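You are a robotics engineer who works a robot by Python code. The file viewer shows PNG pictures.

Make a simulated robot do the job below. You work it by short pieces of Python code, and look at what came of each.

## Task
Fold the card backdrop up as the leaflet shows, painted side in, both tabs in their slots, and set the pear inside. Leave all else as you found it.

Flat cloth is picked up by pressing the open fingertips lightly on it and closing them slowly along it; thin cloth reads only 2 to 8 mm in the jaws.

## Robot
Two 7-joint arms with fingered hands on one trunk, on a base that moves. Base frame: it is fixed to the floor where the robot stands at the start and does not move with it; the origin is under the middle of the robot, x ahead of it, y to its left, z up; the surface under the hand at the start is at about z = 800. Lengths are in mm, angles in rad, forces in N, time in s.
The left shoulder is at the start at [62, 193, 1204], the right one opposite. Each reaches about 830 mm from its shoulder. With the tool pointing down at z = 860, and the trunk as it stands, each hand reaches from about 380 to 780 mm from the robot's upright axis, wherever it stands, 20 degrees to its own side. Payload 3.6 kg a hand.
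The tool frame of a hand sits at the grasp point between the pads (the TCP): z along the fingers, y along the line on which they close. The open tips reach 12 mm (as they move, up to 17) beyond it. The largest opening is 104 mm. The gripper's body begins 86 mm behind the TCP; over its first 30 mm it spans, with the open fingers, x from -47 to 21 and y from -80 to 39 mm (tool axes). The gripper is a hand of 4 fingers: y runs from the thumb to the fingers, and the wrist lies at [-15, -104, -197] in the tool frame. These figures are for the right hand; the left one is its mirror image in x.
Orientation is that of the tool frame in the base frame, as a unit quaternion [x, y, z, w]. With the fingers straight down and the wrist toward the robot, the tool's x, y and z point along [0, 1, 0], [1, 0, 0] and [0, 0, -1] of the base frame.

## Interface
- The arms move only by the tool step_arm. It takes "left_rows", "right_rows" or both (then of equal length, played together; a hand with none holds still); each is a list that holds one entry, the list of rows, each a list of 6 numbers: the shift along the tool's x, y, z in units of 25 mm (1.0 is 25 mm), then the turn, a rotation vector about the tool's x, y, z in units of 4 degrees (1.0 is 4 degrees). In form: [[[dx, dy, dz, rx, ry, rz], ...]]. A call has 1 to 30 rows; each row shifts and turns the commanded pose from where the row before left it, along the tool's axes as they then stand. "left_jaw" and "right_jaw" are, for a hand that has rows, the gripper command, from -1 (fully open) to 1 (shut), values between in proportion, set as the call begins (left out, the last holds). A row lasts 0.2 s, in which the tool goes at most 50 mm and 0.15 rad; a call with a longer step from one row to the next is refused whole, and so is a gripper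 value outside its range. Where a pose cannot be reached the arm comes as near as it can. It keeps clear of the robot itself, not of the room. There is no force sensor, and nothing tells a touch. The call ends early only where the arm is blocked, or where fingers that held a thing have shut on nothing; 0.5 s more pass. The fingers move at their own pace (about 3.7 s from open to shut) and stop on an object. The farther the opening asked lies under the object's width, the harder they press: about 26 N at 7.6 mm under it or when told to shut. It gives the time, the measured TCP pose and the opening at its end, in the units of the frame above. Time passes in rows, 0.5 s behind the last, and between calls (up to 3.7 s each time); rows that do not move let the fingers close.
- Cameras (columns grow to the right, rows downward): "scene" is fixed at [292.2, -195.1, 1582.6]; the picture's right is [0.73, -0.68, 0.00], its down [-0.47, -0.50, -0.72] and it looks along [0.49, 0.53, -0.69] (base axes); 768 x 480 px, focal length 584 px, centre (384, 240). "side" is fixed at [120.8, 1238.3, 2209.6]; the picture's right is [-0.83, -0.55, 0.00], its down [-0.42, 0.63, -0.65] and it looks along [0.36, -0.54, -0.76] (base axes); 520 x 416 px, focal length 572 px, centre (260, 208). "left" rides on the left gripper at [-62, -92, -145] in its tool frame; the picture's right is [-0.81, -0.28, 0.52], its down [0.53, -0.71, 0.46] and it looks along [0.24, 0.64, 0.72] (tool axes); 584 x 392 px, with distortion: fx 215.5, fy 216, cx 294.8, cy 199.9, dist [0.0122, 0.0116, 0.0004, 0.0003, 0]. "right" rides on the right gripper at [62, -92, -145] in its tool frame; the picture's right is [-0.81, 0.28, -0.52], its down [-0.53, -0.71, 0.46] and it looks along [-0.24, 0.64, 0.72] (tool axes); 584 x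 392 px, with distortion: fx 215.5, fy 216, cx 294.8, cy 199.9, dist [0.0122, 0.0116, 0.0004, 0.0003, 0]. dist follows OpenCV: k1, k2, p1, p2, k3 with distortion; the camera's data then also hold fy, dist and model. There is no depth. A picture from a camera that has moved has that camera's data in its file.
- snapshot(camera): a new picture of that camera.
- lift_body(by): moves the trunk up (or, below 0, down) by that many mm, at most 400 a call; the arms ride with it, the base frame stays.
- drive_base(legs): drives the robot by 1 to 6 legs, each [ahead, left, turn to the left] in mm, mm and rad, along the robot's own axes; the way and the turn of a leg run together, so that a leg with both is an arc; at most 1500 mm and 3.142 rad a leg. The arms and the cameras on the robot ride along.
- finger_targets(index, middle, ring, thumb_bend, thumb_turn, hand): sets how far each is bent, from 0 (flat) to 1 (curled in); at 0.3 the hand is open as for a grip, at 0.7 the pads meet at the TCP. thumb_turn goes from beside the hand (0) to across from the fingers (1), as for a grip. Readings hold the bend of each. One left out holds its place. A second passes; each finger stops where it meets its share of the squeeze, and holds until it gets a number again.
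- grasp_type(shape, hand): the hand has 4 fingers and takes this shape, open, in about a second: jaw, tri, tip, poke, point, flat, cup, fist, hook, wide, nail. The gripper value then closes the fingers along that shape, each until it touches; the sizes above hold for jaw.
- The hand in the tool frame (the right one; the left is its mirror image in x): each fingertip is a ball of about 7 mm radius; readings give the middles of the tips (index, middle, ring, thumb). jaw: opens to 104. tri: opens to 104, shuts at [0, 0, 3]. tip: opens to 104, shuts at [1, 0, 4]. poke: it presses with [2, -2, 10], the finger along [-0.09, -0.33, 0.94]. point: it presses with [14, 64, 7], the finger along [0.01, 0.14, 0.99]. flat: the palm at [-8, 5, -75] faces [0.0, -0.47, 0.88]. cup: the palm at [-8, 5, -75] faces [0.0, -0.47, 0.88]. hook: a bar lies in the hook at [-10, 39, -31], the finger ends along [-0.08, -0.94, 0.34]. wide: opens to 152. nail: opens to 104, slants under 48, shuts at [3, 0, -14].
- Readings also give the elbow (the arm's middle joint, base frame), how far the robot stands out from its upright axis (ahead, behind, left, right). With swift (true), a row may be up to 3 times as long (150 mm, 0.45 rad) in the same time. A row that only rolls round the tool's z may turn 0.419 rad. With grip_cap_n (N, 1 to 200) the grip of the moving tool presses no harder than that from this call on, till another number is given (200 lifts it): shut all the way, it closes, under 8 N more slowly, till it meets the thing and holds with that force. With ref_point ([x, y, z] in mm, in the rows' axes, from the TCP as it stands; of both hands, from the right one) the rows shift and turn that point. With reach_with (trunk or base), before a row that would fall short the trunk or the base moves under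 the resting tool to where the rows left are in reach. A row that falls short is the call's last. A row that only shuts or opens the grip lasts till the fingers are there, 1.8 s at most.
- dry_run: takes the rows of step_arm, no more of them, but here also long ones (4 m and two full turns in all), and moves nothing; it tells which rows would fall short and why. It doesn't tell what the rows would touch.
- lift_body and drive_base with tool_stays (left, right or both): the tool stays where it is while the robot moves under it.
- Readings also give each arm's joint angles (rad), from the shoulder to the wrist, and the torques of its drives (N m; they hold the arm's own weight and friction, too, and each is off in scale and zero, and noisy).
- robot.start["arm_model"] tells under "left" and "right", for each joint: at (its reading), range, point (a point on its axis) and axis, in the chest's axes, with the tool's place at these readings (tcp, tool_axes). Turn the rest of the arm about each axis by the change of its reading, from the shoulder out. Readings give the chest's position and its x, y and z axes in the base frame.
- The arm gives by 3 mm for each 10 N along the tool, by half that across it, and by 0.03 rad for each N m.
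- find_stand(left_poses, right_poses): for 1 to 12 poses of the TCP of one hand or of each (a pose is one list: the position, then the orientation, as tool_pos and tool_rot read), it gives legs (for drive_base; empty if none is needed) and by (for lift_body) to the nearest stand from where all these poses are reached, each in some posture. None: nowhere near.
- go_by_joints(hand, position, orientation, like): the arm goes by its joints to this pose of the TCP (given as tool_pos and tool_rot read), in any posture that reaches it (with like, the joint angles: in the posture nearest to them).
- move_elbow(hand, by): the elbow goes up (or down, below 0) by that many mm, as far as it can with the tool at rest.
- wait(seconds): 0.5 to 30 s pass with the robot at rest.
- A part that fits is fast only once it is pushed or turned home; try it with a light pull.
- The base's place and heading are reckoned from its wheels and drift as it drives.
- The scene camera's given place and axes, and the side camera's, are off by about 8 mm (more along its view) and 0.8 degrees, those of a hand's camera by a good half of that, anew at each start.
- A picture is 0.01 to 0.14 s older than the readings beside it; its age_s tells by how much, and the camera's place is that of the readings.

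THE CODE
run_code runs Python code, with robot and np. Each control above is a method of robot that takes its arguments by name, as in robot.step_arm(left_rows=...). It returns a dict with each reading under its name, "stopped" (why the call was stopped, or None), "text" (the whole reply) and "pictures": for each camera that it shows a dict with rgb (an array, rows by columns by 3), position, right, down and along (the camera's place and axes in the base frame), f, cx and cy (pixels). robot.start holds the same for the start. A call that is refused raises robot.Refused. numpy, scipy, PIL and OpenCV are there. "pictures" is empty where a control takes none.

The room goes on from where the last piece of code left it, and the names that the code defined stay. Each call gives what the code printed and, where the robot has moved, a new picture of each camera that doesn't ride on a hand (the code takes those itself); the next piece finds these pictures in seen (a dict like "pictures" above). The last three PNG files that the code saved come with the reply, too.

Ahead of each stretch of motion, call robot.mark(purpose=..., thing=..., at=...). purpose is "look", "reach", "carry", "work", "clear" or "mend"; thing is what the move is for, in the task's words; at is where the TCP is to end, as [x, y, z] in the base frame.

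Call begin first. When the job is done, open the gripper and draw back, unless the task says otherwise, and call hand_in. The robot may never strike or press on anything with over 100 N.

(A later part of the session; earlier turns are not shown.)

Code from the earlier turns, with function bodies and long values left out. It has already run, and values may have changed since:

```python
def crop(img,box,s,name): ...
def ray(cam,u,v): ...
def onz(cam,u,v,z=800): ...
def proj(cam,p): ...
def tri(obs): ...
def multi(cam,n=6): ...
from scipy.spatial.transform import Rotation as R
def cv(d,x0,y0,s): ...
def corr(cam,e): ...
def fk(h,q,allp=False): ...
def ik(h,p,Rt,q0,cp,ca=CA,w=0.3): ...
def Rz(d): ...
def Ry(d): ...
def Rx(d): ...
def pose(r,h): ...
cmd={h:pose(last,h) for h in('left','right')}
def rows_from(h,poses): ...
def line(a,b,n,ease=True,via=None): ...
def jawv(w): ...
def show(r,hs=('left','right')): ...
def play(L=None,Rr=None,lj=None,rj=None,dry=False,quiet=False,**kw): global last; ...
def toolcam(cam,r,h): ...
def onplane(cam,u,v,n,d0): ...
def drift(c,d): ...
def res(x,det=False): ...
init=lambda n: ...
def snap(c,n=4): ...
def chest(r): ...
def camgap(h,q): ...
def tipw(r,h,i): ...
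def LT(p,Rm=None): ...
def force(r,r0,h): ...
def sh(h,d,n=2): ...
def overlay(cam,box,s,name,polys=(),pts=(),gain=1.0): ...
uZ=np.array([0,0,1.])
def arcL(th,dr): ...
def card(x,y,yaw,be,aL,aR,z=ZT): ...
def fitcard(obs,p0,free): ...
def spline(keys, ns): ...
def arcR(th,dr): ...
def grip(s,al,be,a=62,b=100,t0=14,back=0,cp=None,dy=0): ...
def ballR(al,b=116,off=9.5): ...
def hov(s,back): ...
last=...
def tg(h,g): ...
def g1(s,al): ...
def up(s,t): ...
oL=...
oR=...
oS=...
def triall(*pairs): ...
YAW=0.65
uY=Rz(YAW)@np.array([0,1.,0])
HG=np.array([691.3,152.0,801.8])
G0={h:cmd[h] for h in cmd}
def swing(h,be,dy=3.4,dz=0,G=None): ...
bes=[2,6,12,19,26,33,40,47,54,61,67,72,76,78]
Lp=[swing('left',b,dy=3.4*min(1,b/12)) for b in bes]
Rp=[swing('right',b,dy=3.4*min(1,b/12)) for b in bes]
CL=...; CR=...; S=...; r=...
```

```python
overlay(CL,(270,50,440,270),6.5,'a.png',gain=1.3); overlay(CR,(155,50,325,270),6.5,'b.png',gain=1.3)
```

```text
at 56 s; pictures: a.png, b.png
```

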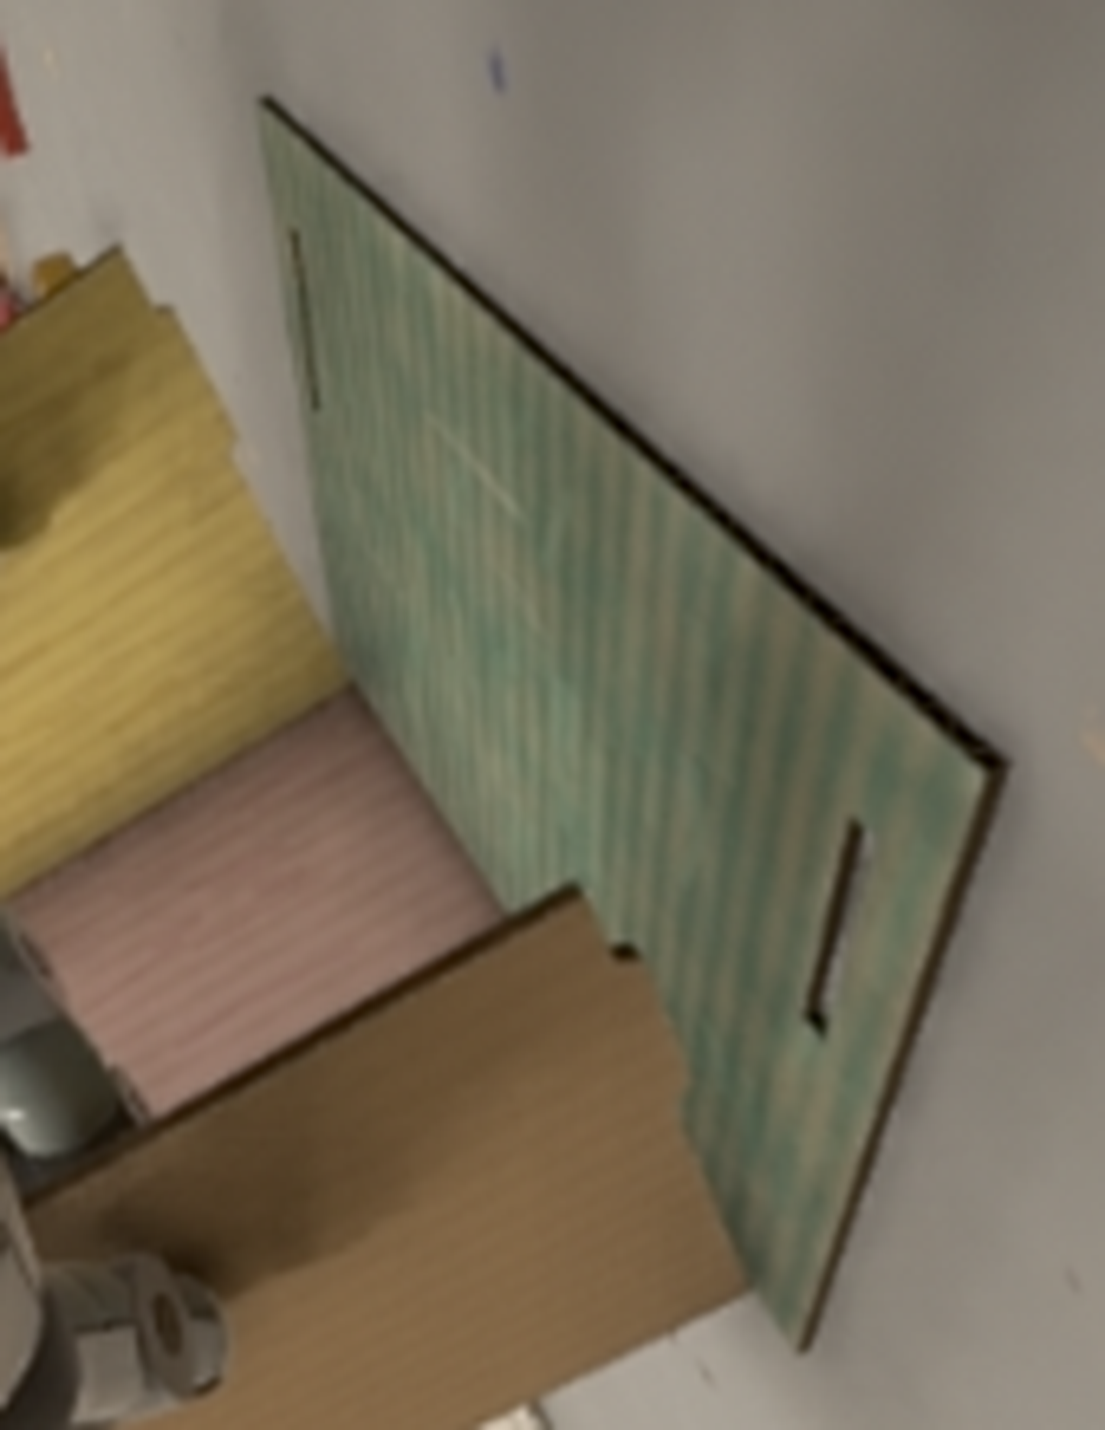

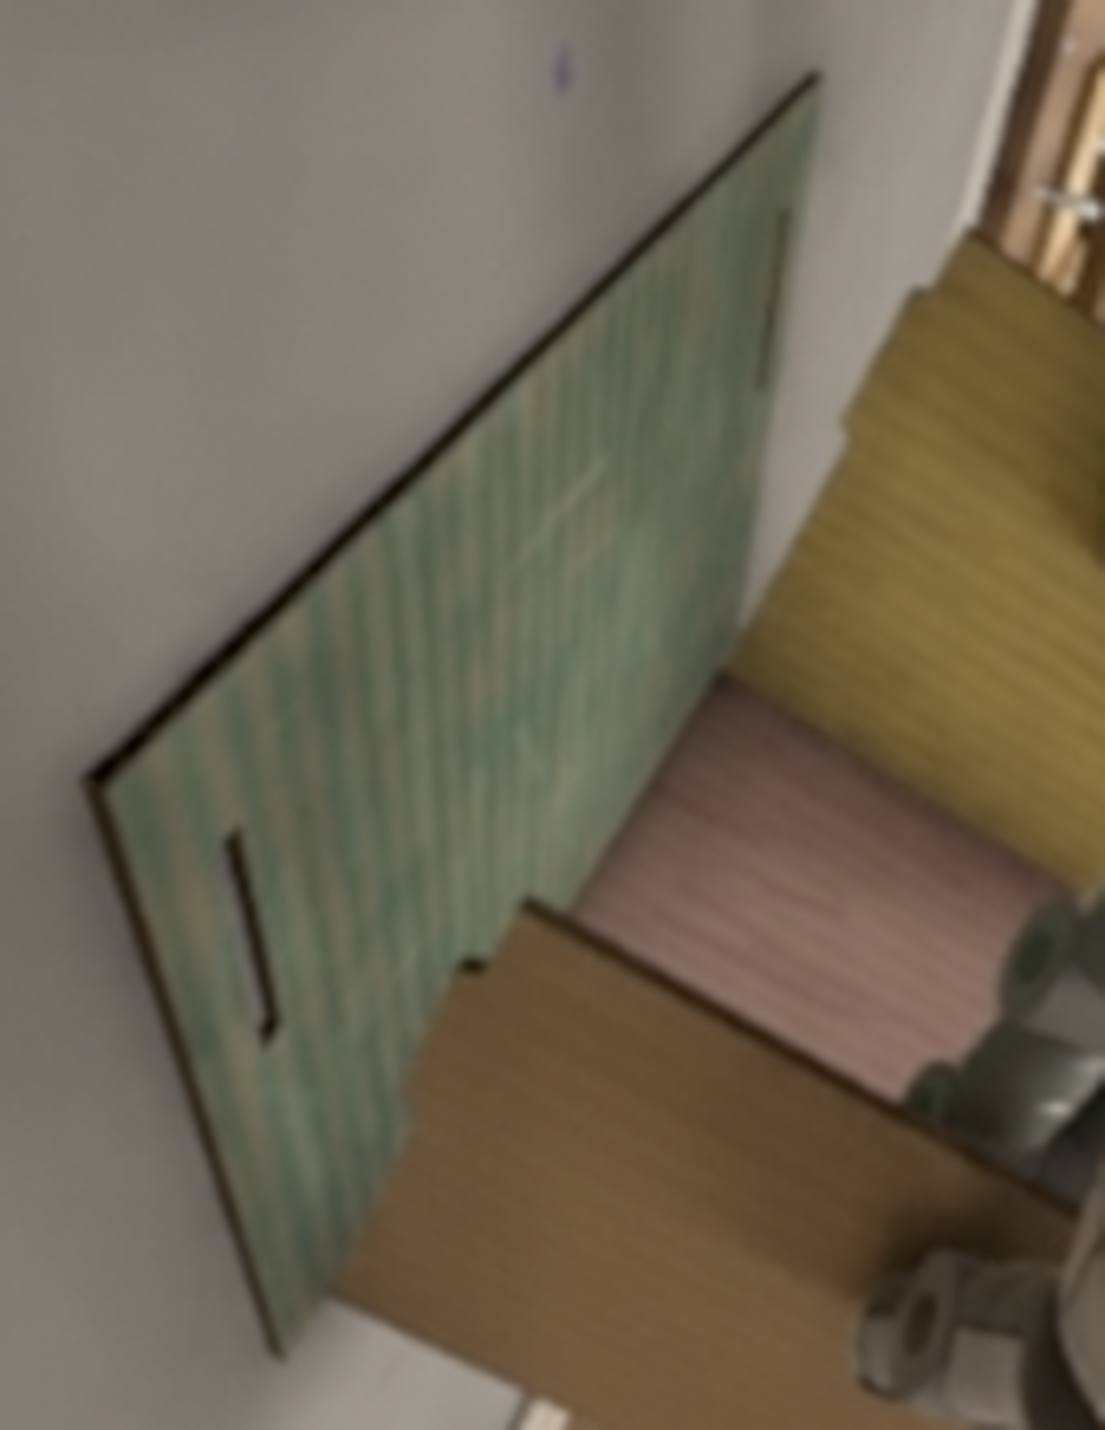

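```python
oL=cv({'fl_NL':(996,765),'fl_NR':(263,98),'wL_bot':(577,888),'wR_bot':(120,245),'tabL_o':(636,951),'tabR_o':(170,307),'slL_a':(863,822),'slL_b':(813,1028),'slR_a':(294,228),'slR_b':(317,411),'blue':(497,72)},270,50,6.5)
oR=cv({'fl_NL':(819,72),'fl_NR':(92,781),'wL_bot':(970,228),'wR_bot':(524,903),'tabL_o':(914,291),'tabR_o':(459,965),'slL_a':(784,209),'slL_b':(762,390),'slR_a':(226,833),'slR_b':(271,1039),'blue':(562,73)},155,50,6.5)
T2=triall((CL,oL),(CR,oR))
def report(T):
    v=T['fl_NL']-T['fl_NR']; v/=np.linalg.norm(v); c=(T['fl_NL']+T['fl_NR'])/2
    print('yaw',np.degrees(np.arctan2(-v[0],v[1])),'c',c)
    for k in T: print(k,round(float((T[k]-c)@v),2),end='; ')
report(T2)
```

```text
blue [522.62 144.05 800.09] [[-0.4, 0.7], [-0.5, -0.8]]
fl_NL [550.34 252.03 801.77] [[-1.0, 0.8], [-0.3, -0.5]]
fl_NR [553.71  46.28 801.58] [[-0.2, 0.2], [-0.4, -0.4]]
slL_a [569.72 239.04 802.67] [[-0.8, 0.6], [-0.3, -0.4]]
slL_b [606.5  240.62 803.38] [[-0.6, 0.4], [-0.3, -0.3]]
slR_a [572.13  59.72 802.91] [[-0.2, 0.2], [-0.4, -0.3]]
slR_b [610.09  60.14 802.96] [[-0.1, 0.1], [-0.3, -0.2]]
tabL_o [576.05 240.08 829.78] [[-0.8, 0.5], [-0.4, -0.4]]
tabR_o [578.65  58.81 829.46] [[-0.2, 0.1], [-0.3, -0.2]]
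wL_bot [561.59 239.73 837.24] [[-1.0, 0.6], [-0.5, -0.5]]
wR_bot [564.37  58.75 836.6 ] [[-0.3, 0.2], [-0.5, -0.3]]
yaw 0.9388255892319967 c [552.03 149.16 801.67]
blue -4.62; fl_NL 102.89; fl_NR -102.89; slL_a 89.58; slL_b 90.56; slR_a -89.76; slR_b -89.96; tabL_o 90.54; tabR_o -90.75; wL_bot 90.44; wR_bot -90.56;
at 56 s; pictures: none, as the robot has not moved
```

```python
YAW=0.94; uY=Rz(YAW)@np.array([0,1.,0]); uX=Rz(YAW)@np.array([1.,0,0])
HG=np.array([683.3,151.3,801.8]); G1=dict(cmd); Pm={h:pose(last,h)[0] for h in cmd}
def low(h,be,dy=0.2,extra=(0,0,0)):
    s=1 if h=='left' else -1
    Rb=R.from_rotvec(-uY*np.radians(be)).as_matrix(); Rh=R.from_rotvec(-uY*np.radians(min(be*0.7,10.7))).as_matrix()
    return (G1[h][0]+(HG+Rb@(Pm[h]-HG)-Pm[h])-s*dy*uY+np.array(extra),Rh@G1[h][1])
bes=[3,7,10.5,12.3]
robot.mark(purpose='work',thing='card backdrop, tabs',at=low('right',12.3)[0].tolist())
r=play([low('left',b) for b in bes],[low('right',b,0.4) for b in bes])
CL=snap('left'); CR=snap('right'); print(CL['position'],CR['position'])
overlay(CL,(260,50,420,270),6.5,'a.png',gain=1.3); overlay(CR,(170,50,330,270),6.5,'b.png',gain=1.3)
```

```text
left pos [592.5 238.7 876.1] err [-0.72  0.4   2.56] roterr [0.34 0.05 0.02] gap 0.4
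   tips [[-2.6, 2.7, 2.5], [12.3, 2.1, 3.5], [29.2, 2.0, 0.6], [0.4, -10.7, 2.0]] idx [594.46 236.07 873.01] thumb [594.42 249.42 876.27]
   q [0.363, 1.007, -0.983, 2.292, -1.169, -0.499, 0.232] tq [2.2, 5.52, 2.29, 5.15, -0.09, 0.0, 0.26]
right pos [595.9  65.4 874.1] err [0.11 0.58 3.13] roterr [ 0.1  -1.09 -0.04] gap 0.5
   tips [[7.0, 1.7, 3.2], [-9.7, 2.6, 1.4], [-27.3, 3.2, -1.3], [1.2, -9.3, 1.6]] idx [597.78  67.21 866.66] thumb [597.35  56.13 872.52]
   q [-0.03, 0.614, -0.447, 2.258, 0.038, -0.12, -1.213] tq [-0.23, 3.05, 2.54, 3.69, 0.26, 0.31, 0.35]
[433.99 327.18 841.8 ] [442.06 -27.15 833.85]
at 57 s; pictures: scene, side, a.png, b.png
```

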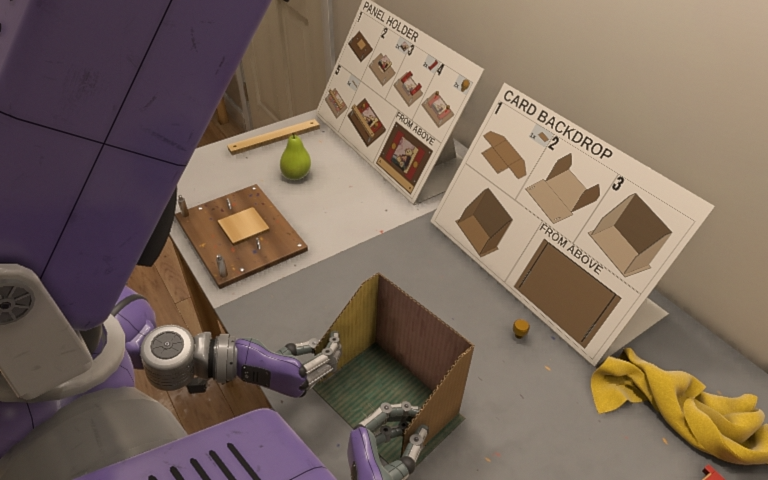

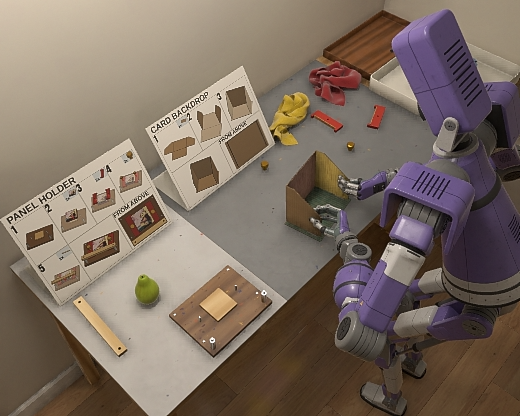

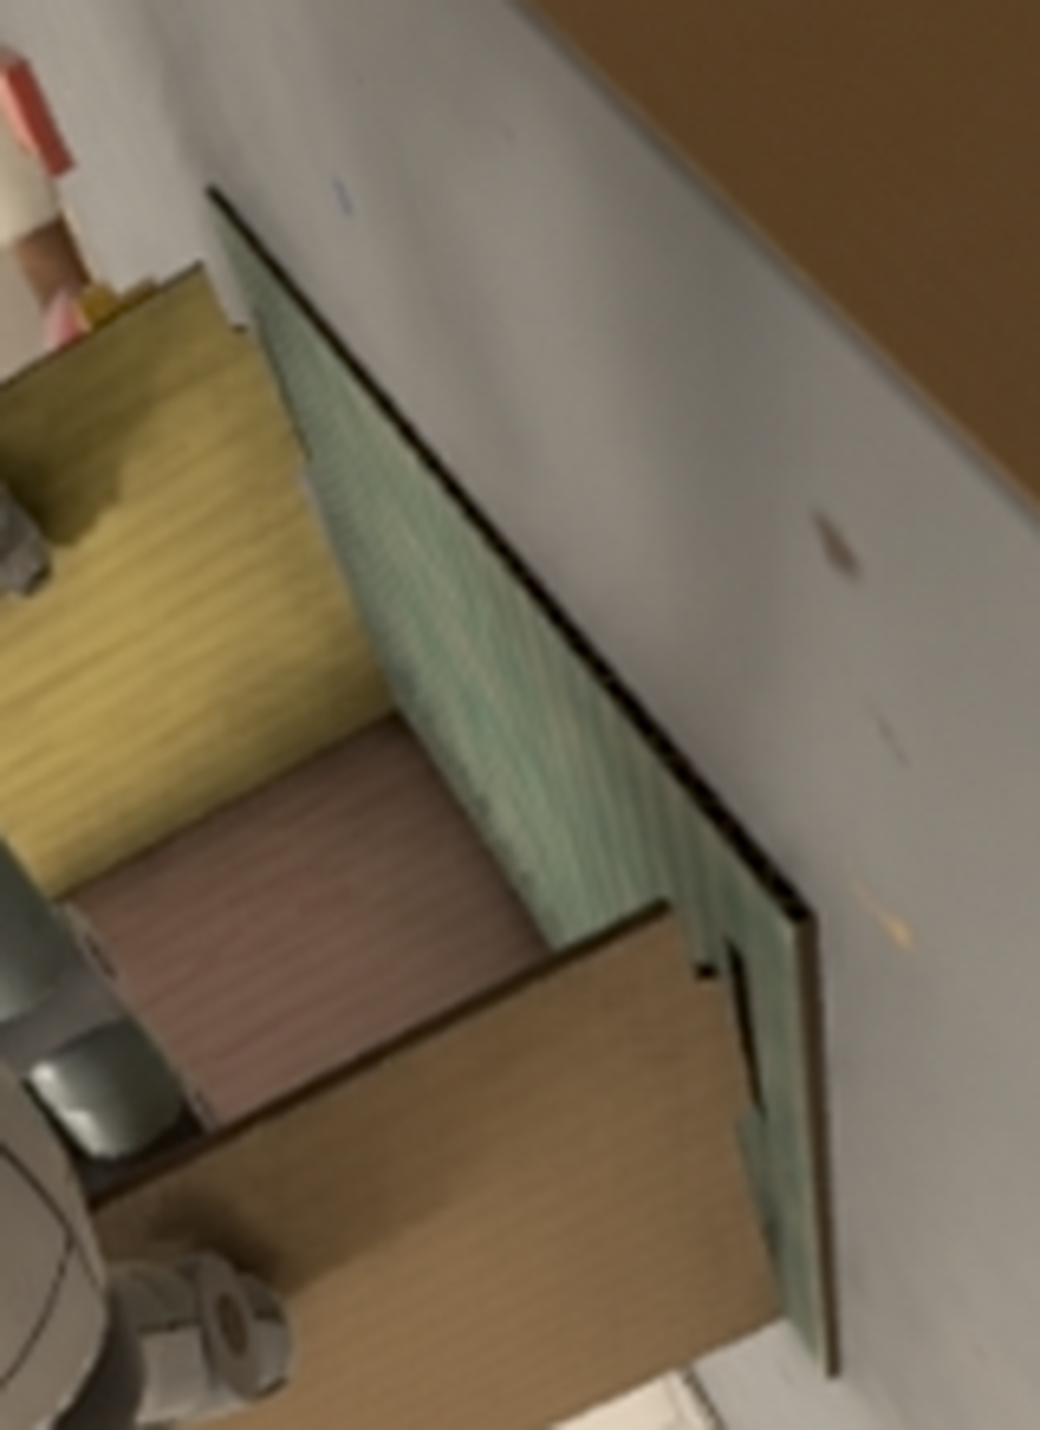

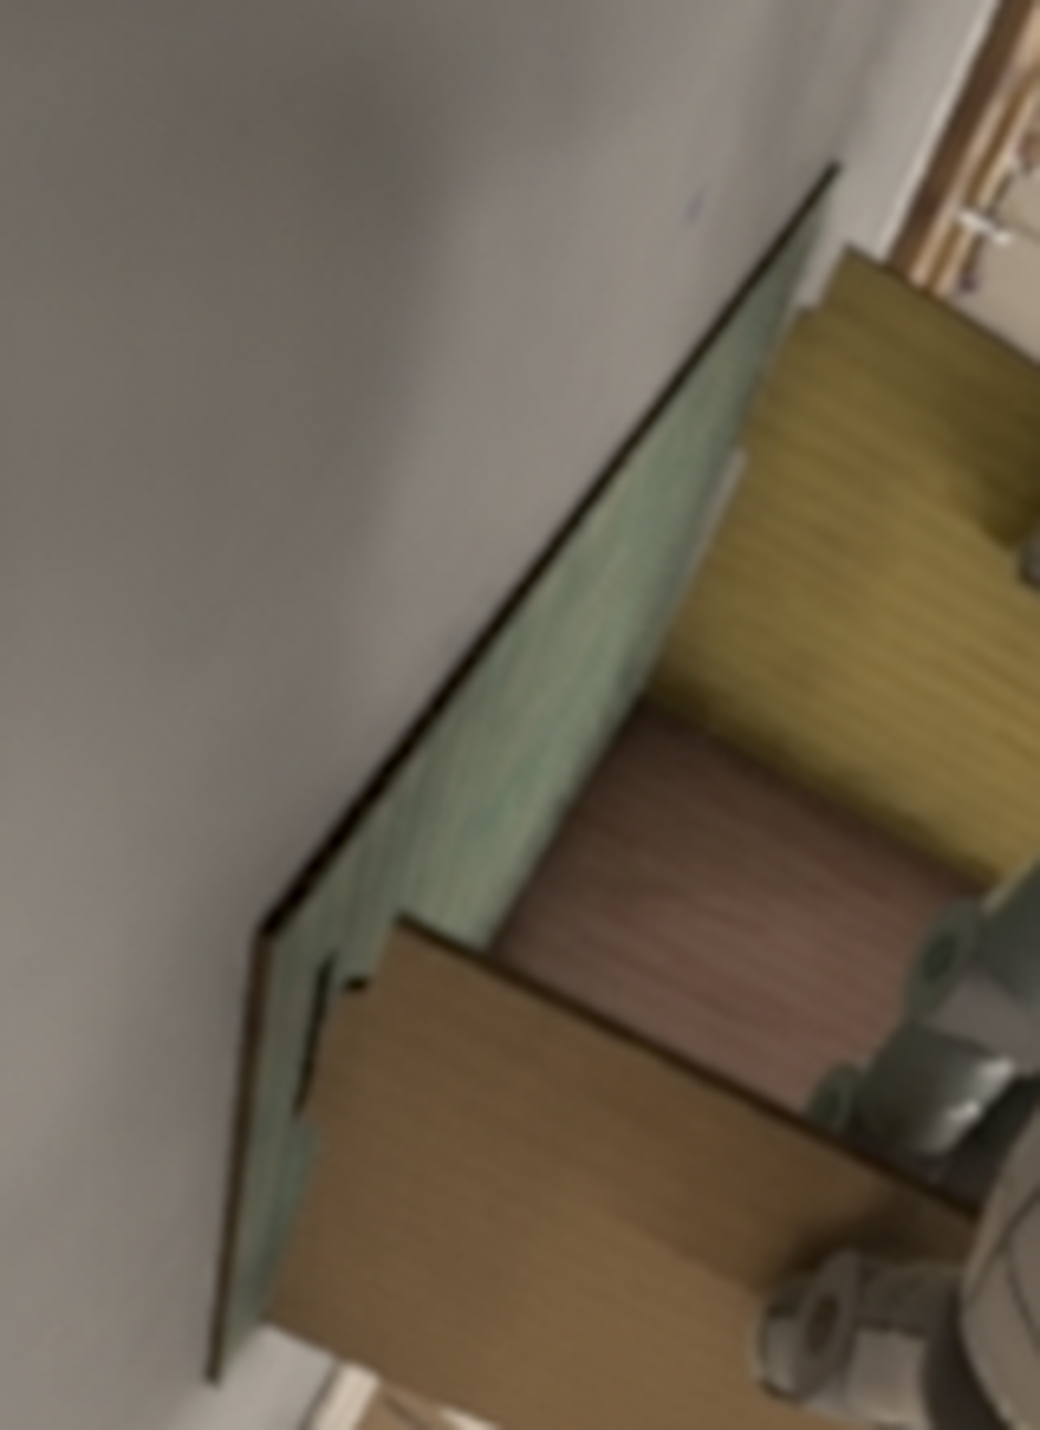

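```python
oL=cv({'fl_NL':(805,918),'fl_NR':(209,187),'wL_bot':(669,904),'wR_bot':(204,262),'tabL_o':(717,970),'tabR_o':(247,327)},260,50,6.5)
oR=cv({'fl_NL':(837,163),'fl_NR':(261,934),'wL_bot':(847,244),'wR_bot':(397,918),'tabL_o':(799,311),'tabR_o':(343,987)},170,50,6.5)
T3=triall((CL,oL),(CR,oR)); report(T3)
```

```text
fl_NL [554.14 253.13 801.29] [[0.0, -0.0], [0.0, 0.0]]
fl_NR [557.22  47.33 801.36] [[0.2, -0.2], [0.4, 0.2]]
tabL_o [576.22 240.75 805.72] [[-0.4, 0.2], [-0.2, -0.2]]
tabR_o [578.9   59.72 805.64] [[0.0, -0.0], [0.1, 0.0]]
wL_bot [560.5  240.42 809.59] [[-0.2, 0.1], [-0.1, -0.1]]
wR_bot [563.27  60.15 809.26] [[-0.1, 0.1], [-0.2, -0.1]]
yaw 0.8592356336334122 c [555.68 150.23 801.32]
fl_NL 102.91; fl_NR -102.91; tabL_o 90.2; tabR_o -90.86; wL_bot 90.1; wR_bot -90.19;
at 57 s; pictures: none, as the robot has not moved
```

```python
rpre=last
st=[(13.5,0),(14.6,-0.5),(15.2,-2),(15.3,-3.5),(15.3,-4.5)]
robot.mark(purpose='work',thing='card backdrop, tabs',at=low('right',15.3,extra=(0,0,-4.5))[0].tolist())
r=play([low('left',b,0.2,(0,0,z)) for b,z in st],[low('right',b,0.6,(0,0,z)) for b,z in st])
for h in('left','right'): print(h,'F',force(r,rpre,h))
CL=snap('left'); CR=snap('right'); S=snap('scene'); print(CL['position'],CR['position'])
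overlay(CL,(260,50,420,270),6.5,'a.png',gain=1.3); overlay(CR,(170,50,330,270),6.5,'b.png',gain=1.3); overlay(S,(280,260,500,480),6,'c.png',gain=1.3)
```

```text
left pos [590.  238.1 868.4] err [ 0.6  -0.14  4.23] roterr [ 0.19 -0.54  0.35] gap 0.1
   tips [[-5.1, 2.4, 3.4], [11.7, 3.2, 2.4], [28.3, 3.0, -0.1], [4.0, -9.1, 1.9]] idx [592.62 235.82 862.81] thumb [592.33 247.19 872.19]
   q [0.316, 0.977, -0.963, 2.244, -1.344, -0.494, 0.34] tq [-0.65, 7.52, -0.04, 1.87, 1.18, 0.46, 0.4]
right pos [591.1  65.4 868.1] err [-1.    0.44  6.52] roterr [ 0.09 -1.35  0.11] gap 0.6
   tips [[5.7, 1.7, 2.2], [-9.7, 2.6, 1.4], [-27.2, 3.9, 0.3], [-0.7, -9.6, 1.8]] idx [592.47  67.19 862.17] thumb [593.11  55.82 868.43]
   q [-0.047, 0.599, -0.447, 2.215, 0.01, -0.037, -1.236] tq [-4.26, 5.11, 0.47, 0.19, 0.69, -1.78, 0.73]
left F [ 1.89 -1.66  8.22]
right F [5.33 1.72 8.32]
[431.82 326.06 827.65] [440.53 -26.85 820.86]
at 59 s; pictures: scene, side, a.png, b.png, c.png
```

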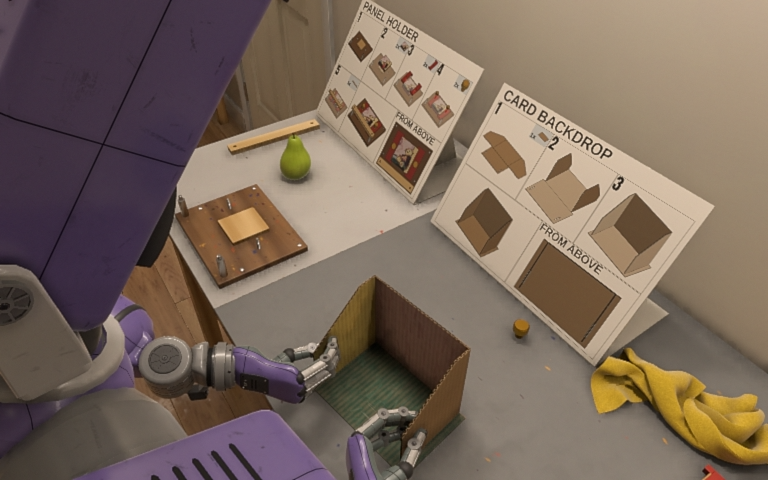

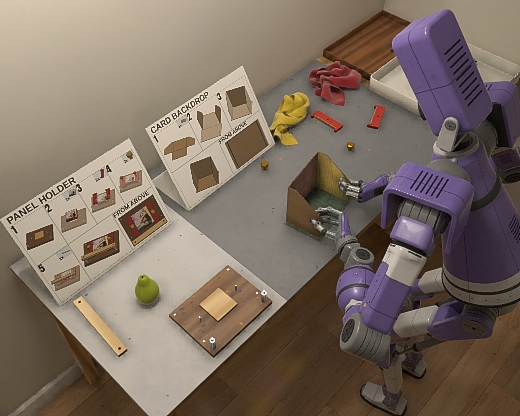

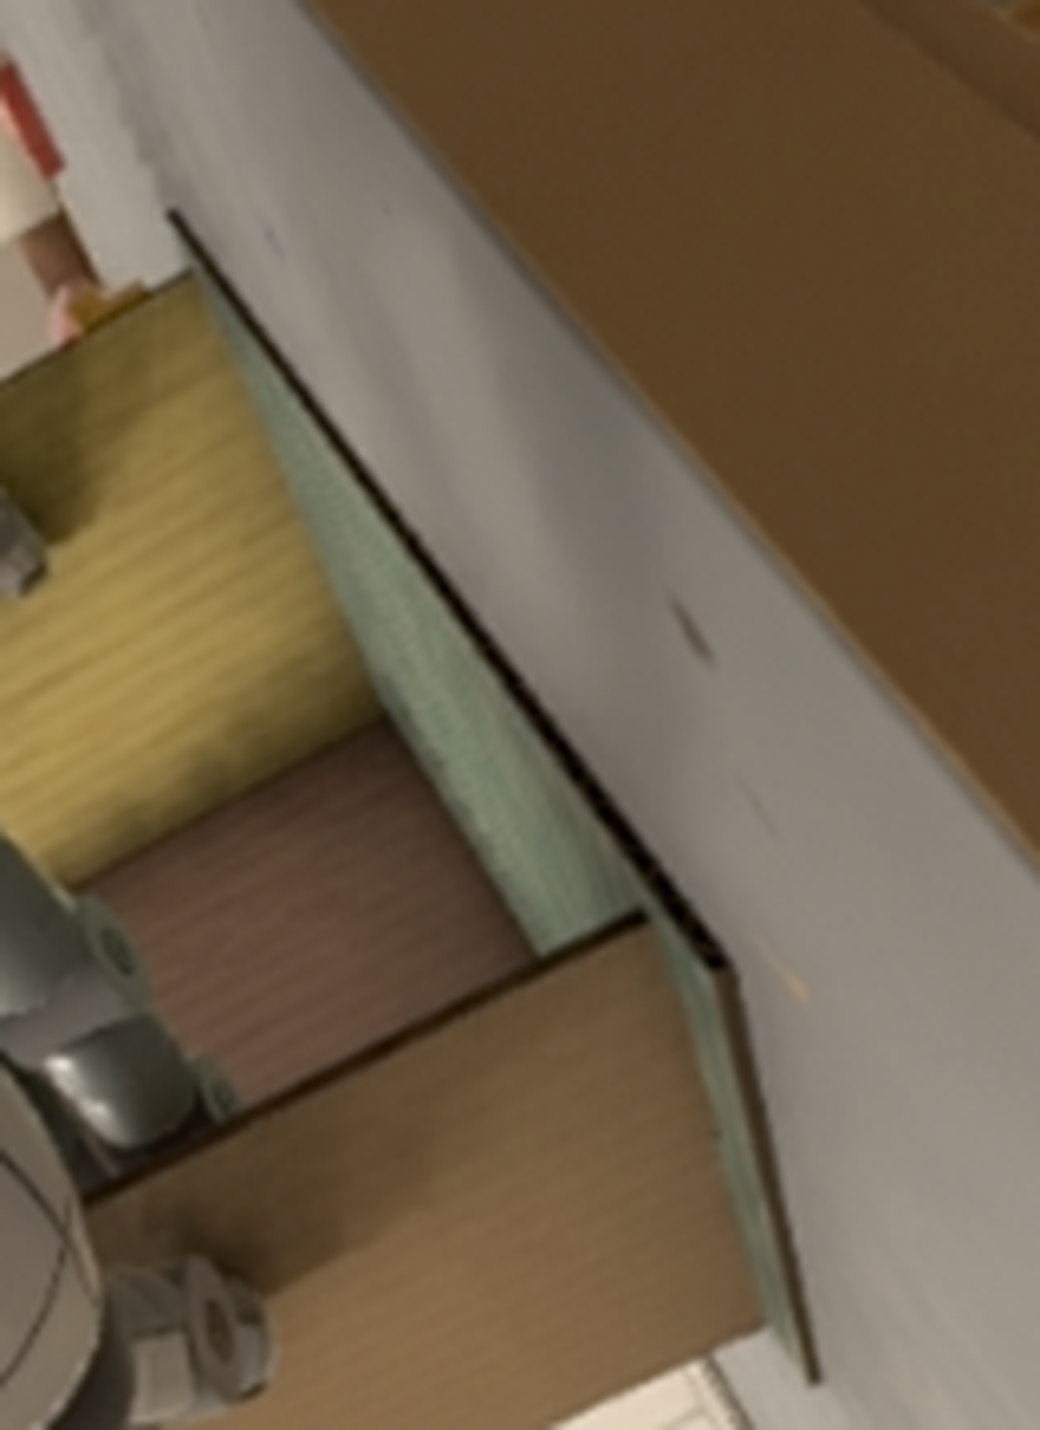

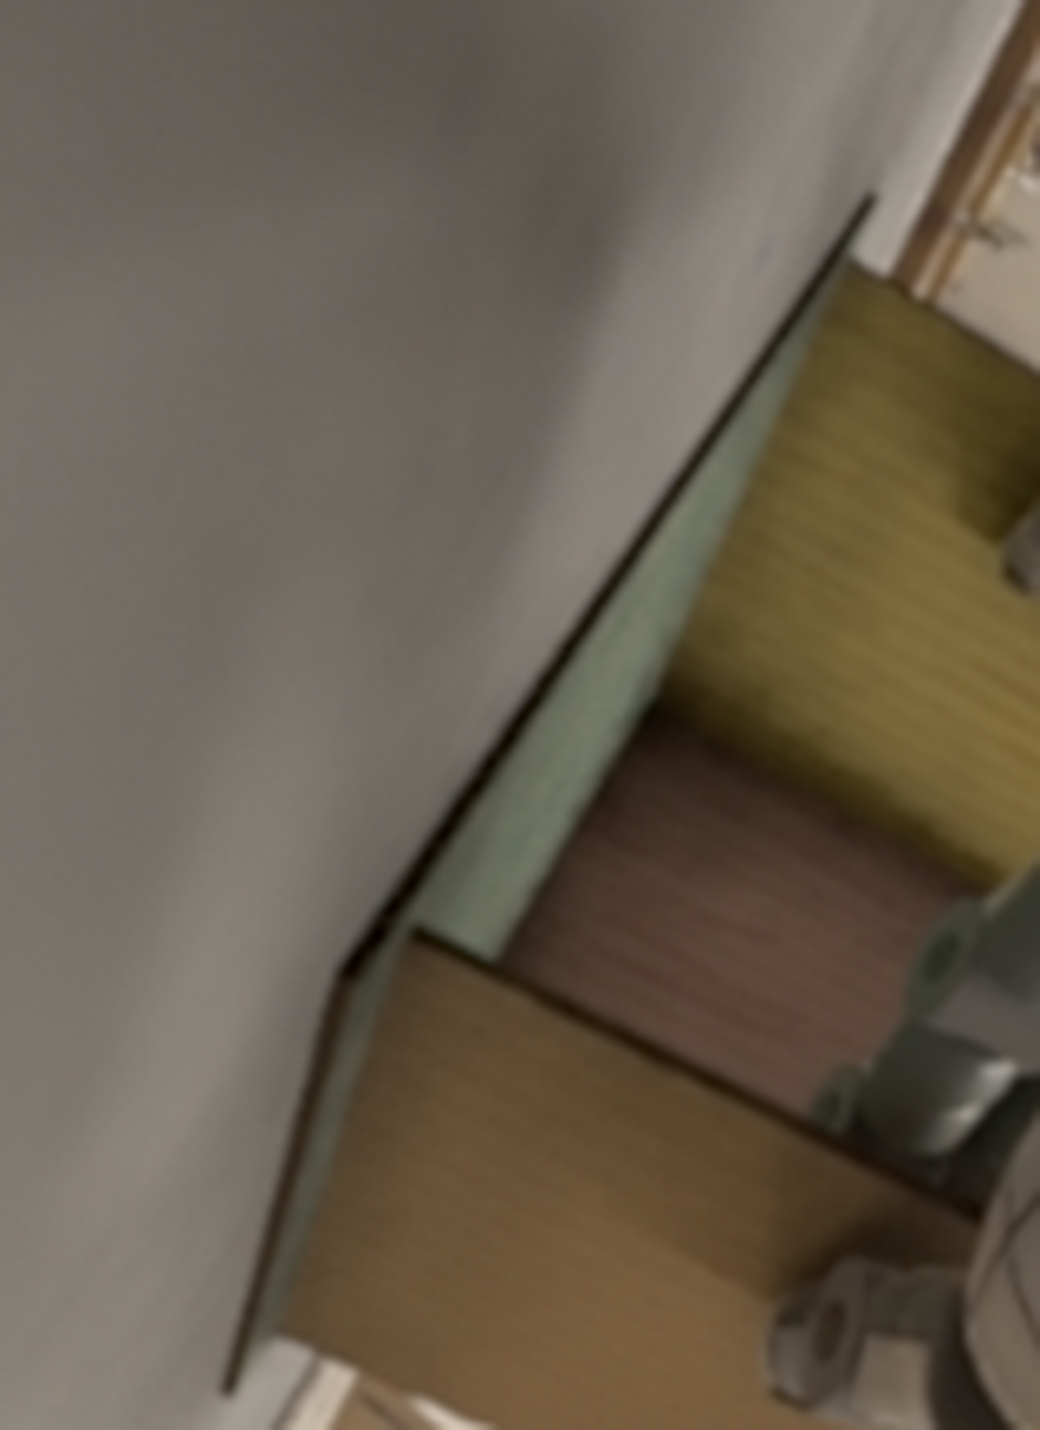

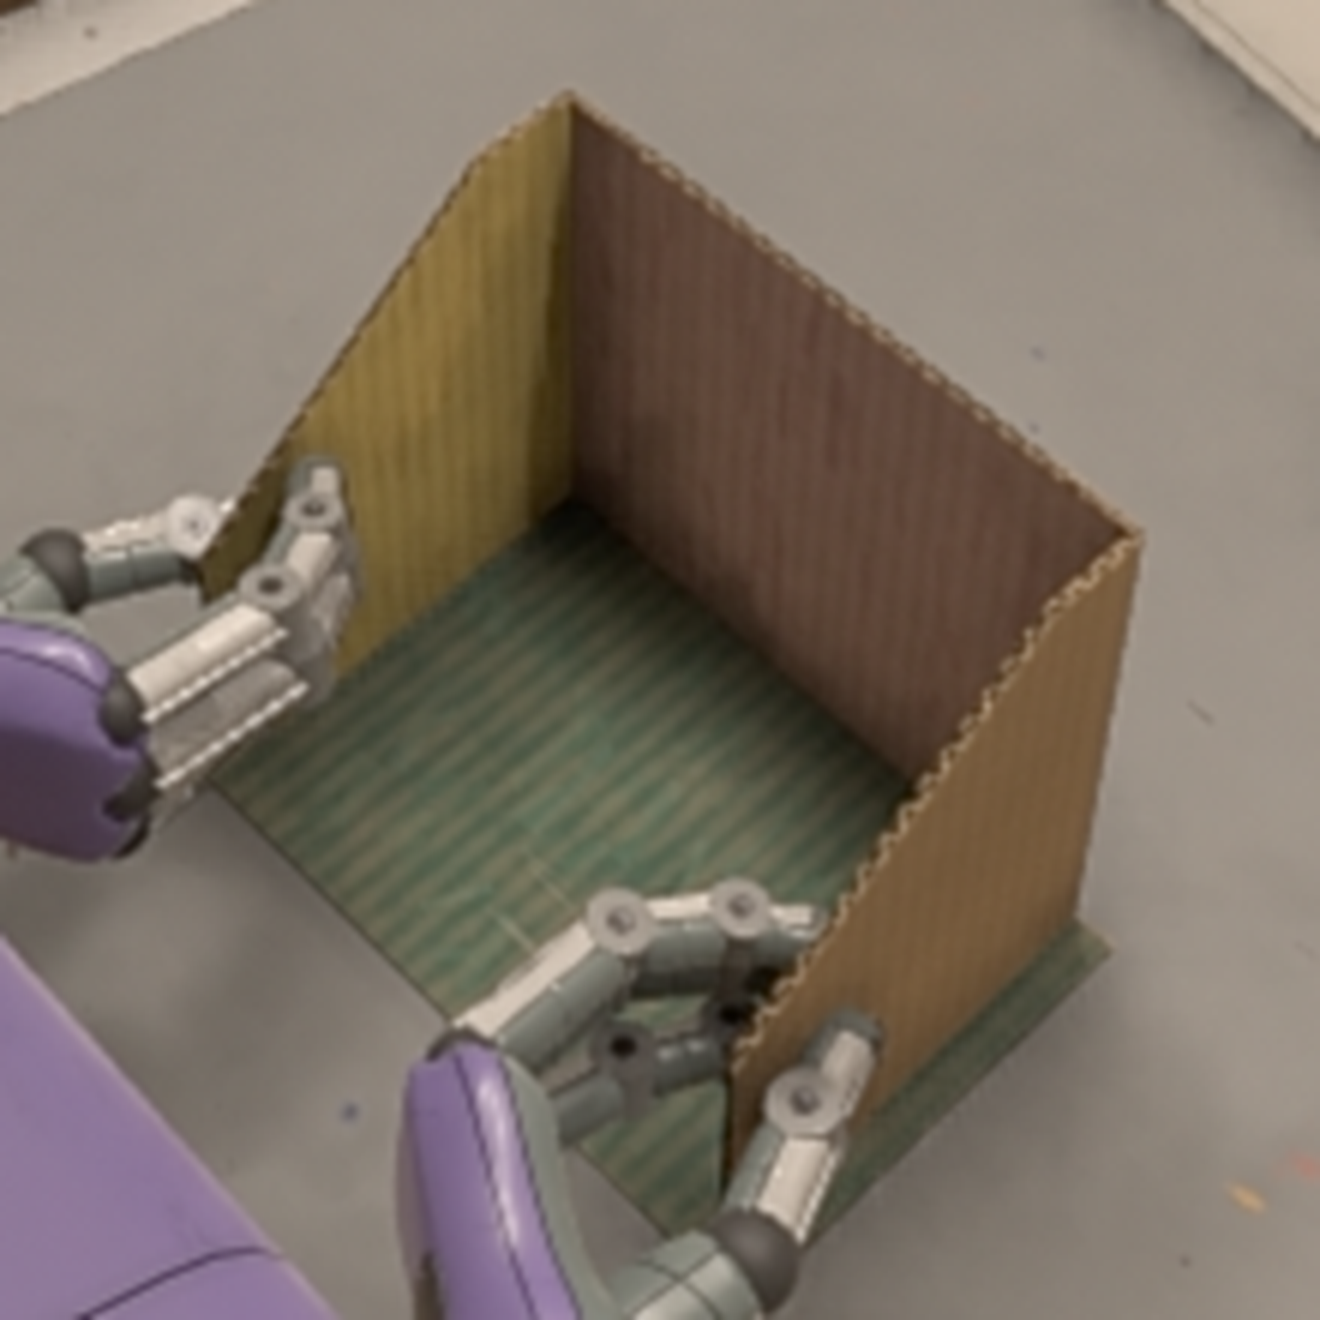

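```python
oL=cv({'fl_NL':(725,968),'fl_NR':(172,209),'wL_bot':(646,914),'wR_bot':(191,268)},260,50,6.5)
oR=cv({'fl_NL':(871,194),'fl_NR':(343,978),'wL_bot':(853,260),'wR_bot':(412,931)},170,50,6.5)
T4=triall((CL,oL),(CR,oR)); report(T4); print()
home=dict(cmd); rhome=last
robot.mark(purpose='work',thing='card backdrop, tabs',at=(cmd['right'][0]+[0,0,10]).tolist())
r=play(sh('left',[0,0,8.5],4),sh('right',[0,0,10],4))
for h in('left','right'): print(h,'F',force(r,rpre,h))
CL=snap('left'); CR=snap('right')
overlay(CL,(260,50,420,270),6.5,'a.png',gain=1.3); overlay(CR,(170,50,330,270),6.5,'b.png',gain=1.3)
```

```text
fl_NL [553.6  253.78 801.18] [[0.3, -0.2], [0.1, 0.1]]
fl_NR [557.26  48.54 801.09] [[-0.1, 0.1], [-0.2, -0.1]]
wL_bot [559.61 240.03 803.7 ] [[-0.3, 0.2], [-0.2, -0.1]]
wR_bot [562.75  60.96 803.33] [[-0.0, 0.0], [-0.1, -0.0]]
yaw 1.0208690700132217 c [555.43 151.16 801.13]
fl_NL 102.64; fl_NR -102.64; wL_bot 88.79; wR_bot -90.31; 
left pos [590.1 238.5 871.7] err [ 0.7   0.26 -0.97] roterr [0.34 0.03 0.34] gap 0.4
   tips [[-7.2, 2.5, 3.0], [11.7, 3.2, 2.4], [28.3, 3.0, -0.1], [2.1, -9.1, 1.9]] idx [591.93 236.16 864.07] thumb [592.16 247.61 873.62]
   q [0.321, 0.99, -0.965, 2.267, -1.292, -0.497, 0.3] tq [3.08, 6.98, 3.59, 6.19, -0.34, -0.54, -0.01]
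right pos [591.7  64.7 870.7] err [-0.4  -0.26 -0.88] roterr [-0.16 -0.3   0.05] gap 0.7
   tips [[6.9, 1.8, 2.6], [-9.7, 2.6, 1.4], [-27.2, 3.9, 0.3], [1.1, -9.5, 2.4]] idx [593.17  66.58 863.49] thumb [594.01  55.24 869.16]
   q [-0.047, 0.607, -0.445, 2.239, 0.017, -0.073, -1.225] tq [0.96, 4.39, 3.56, 5.07, 0.2, 0.52, 0.27]
left F [ 1.7  -3.4  -3.76]
right F [ 1.    3.06 -2.74]
at 60 s; pictures: scene, side, a.png, b.png
```

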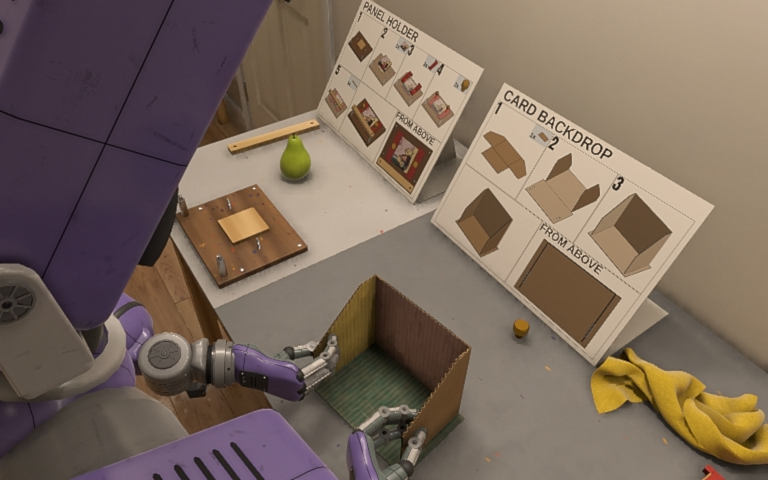

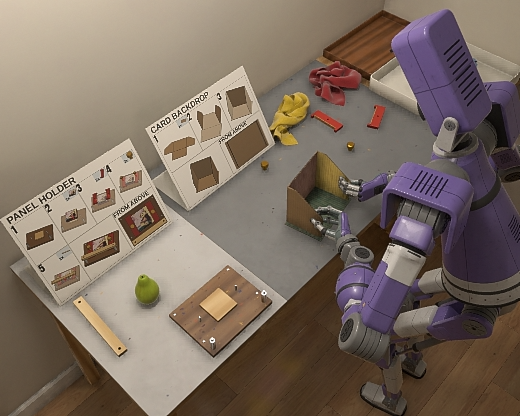

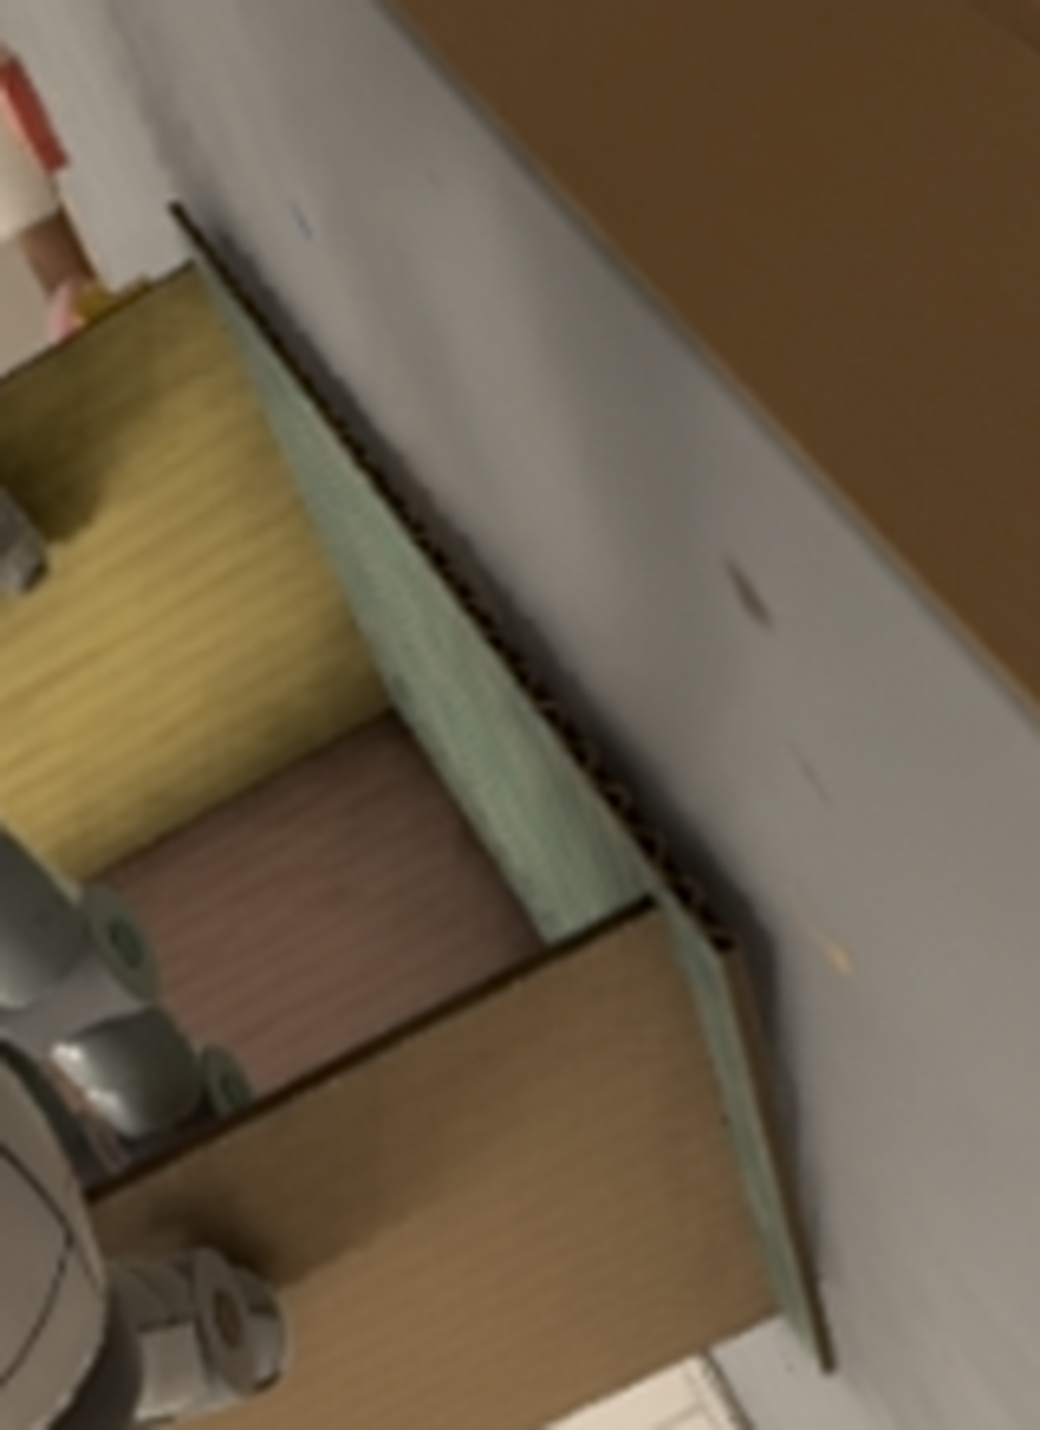

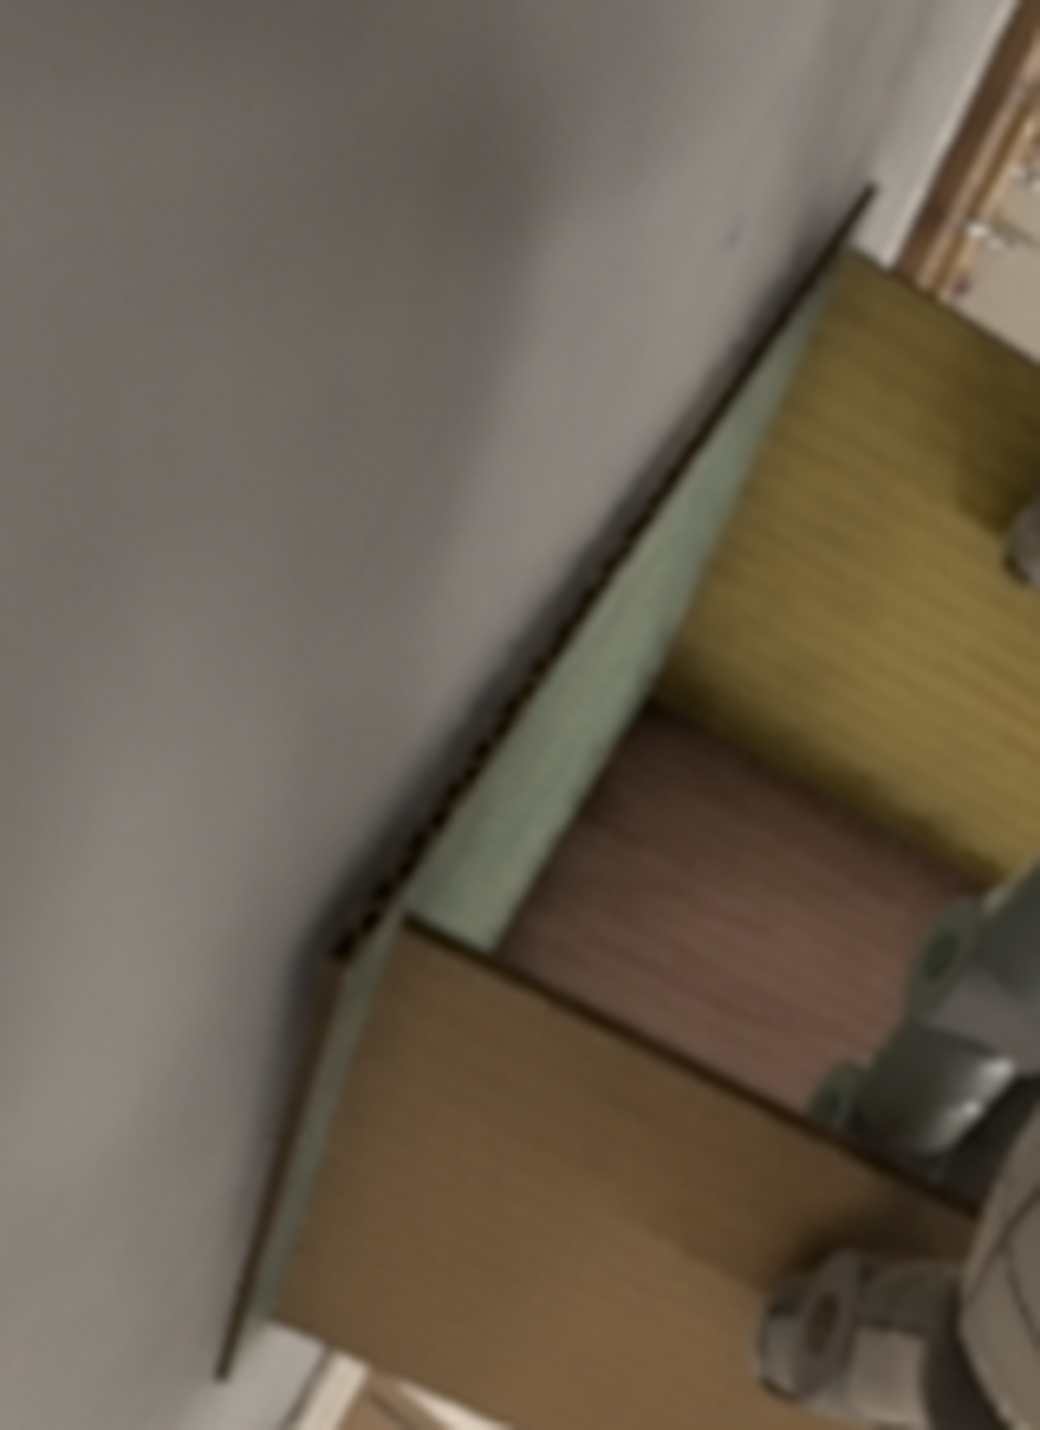

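```python
robot.mark(purpose='work',thing='card backdrop',at=(cmd['right'][0]+[0,0,-7]).tolist())
r=play(sh('left',[0,0,-6.5],3),sh('right',[0,0,-7],3),quiet=True)
robot.mark(purpose='clear',thing='card backdrop',at=(cmd['right'][0]+[0,0,3]).tolist())
Lp=sh('left',[0,0,2],1); Rp=sh('right',[0,0,3],1)
r=play(Lp*3,Rp*3,lj=jawv(30),rj=jawv(30))
CL=snap('left'); CR=snap('right')
overlay(CL,(260,50,420,270),6.5,'a.png',gain=1.3); overlay(CR,(170,50,330,270),6.5,'b.png',gain=1.3)
```

```text
left pos [590.3 238.2 868.4] err [ 0.9  -0.04  0.23] roterr [0.03 0.03 0.52] gap 22.0
   tips [[-6.5, 19.2, 3.3], [11.0, 18.7, 4.2], [27.7, 17.0, -0.7], [1.0, -21.3, 2.6]] idx [592.89 219.13 861.23] thumb [592.59 259.54 869.21]
   q [0.316, 0.981, -0.96, 2.251, -1.318, -0.492, 0.325] tq [2.28, 5.47, 3.0, 6.26, -0.48, -0.09, -0.01]
right pos [591.9  65.5 867.6] err [-0.2   0.54  0.02] roterr [-0.09 -0.13 -0.04] gap 25.2
   tips [[6.8, 18.8, 2.8], [-9.7, 18.7, 2.8], [-27.3, 18.0, -0.1], [-0.5, -21.5, 2.6]] idx [593.38  84.38 860.62] thumb [594.77  44.03 867.48]
   q [-0.045, 0.604, -0.447, 2.225, 0.016, -0.063, -1.223] tq [0.16, 3.74, 2.75, 5.56, 0.07, 0.8, 0.1]
at 62 s; pictures: scene, side, a.png, b.png
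```

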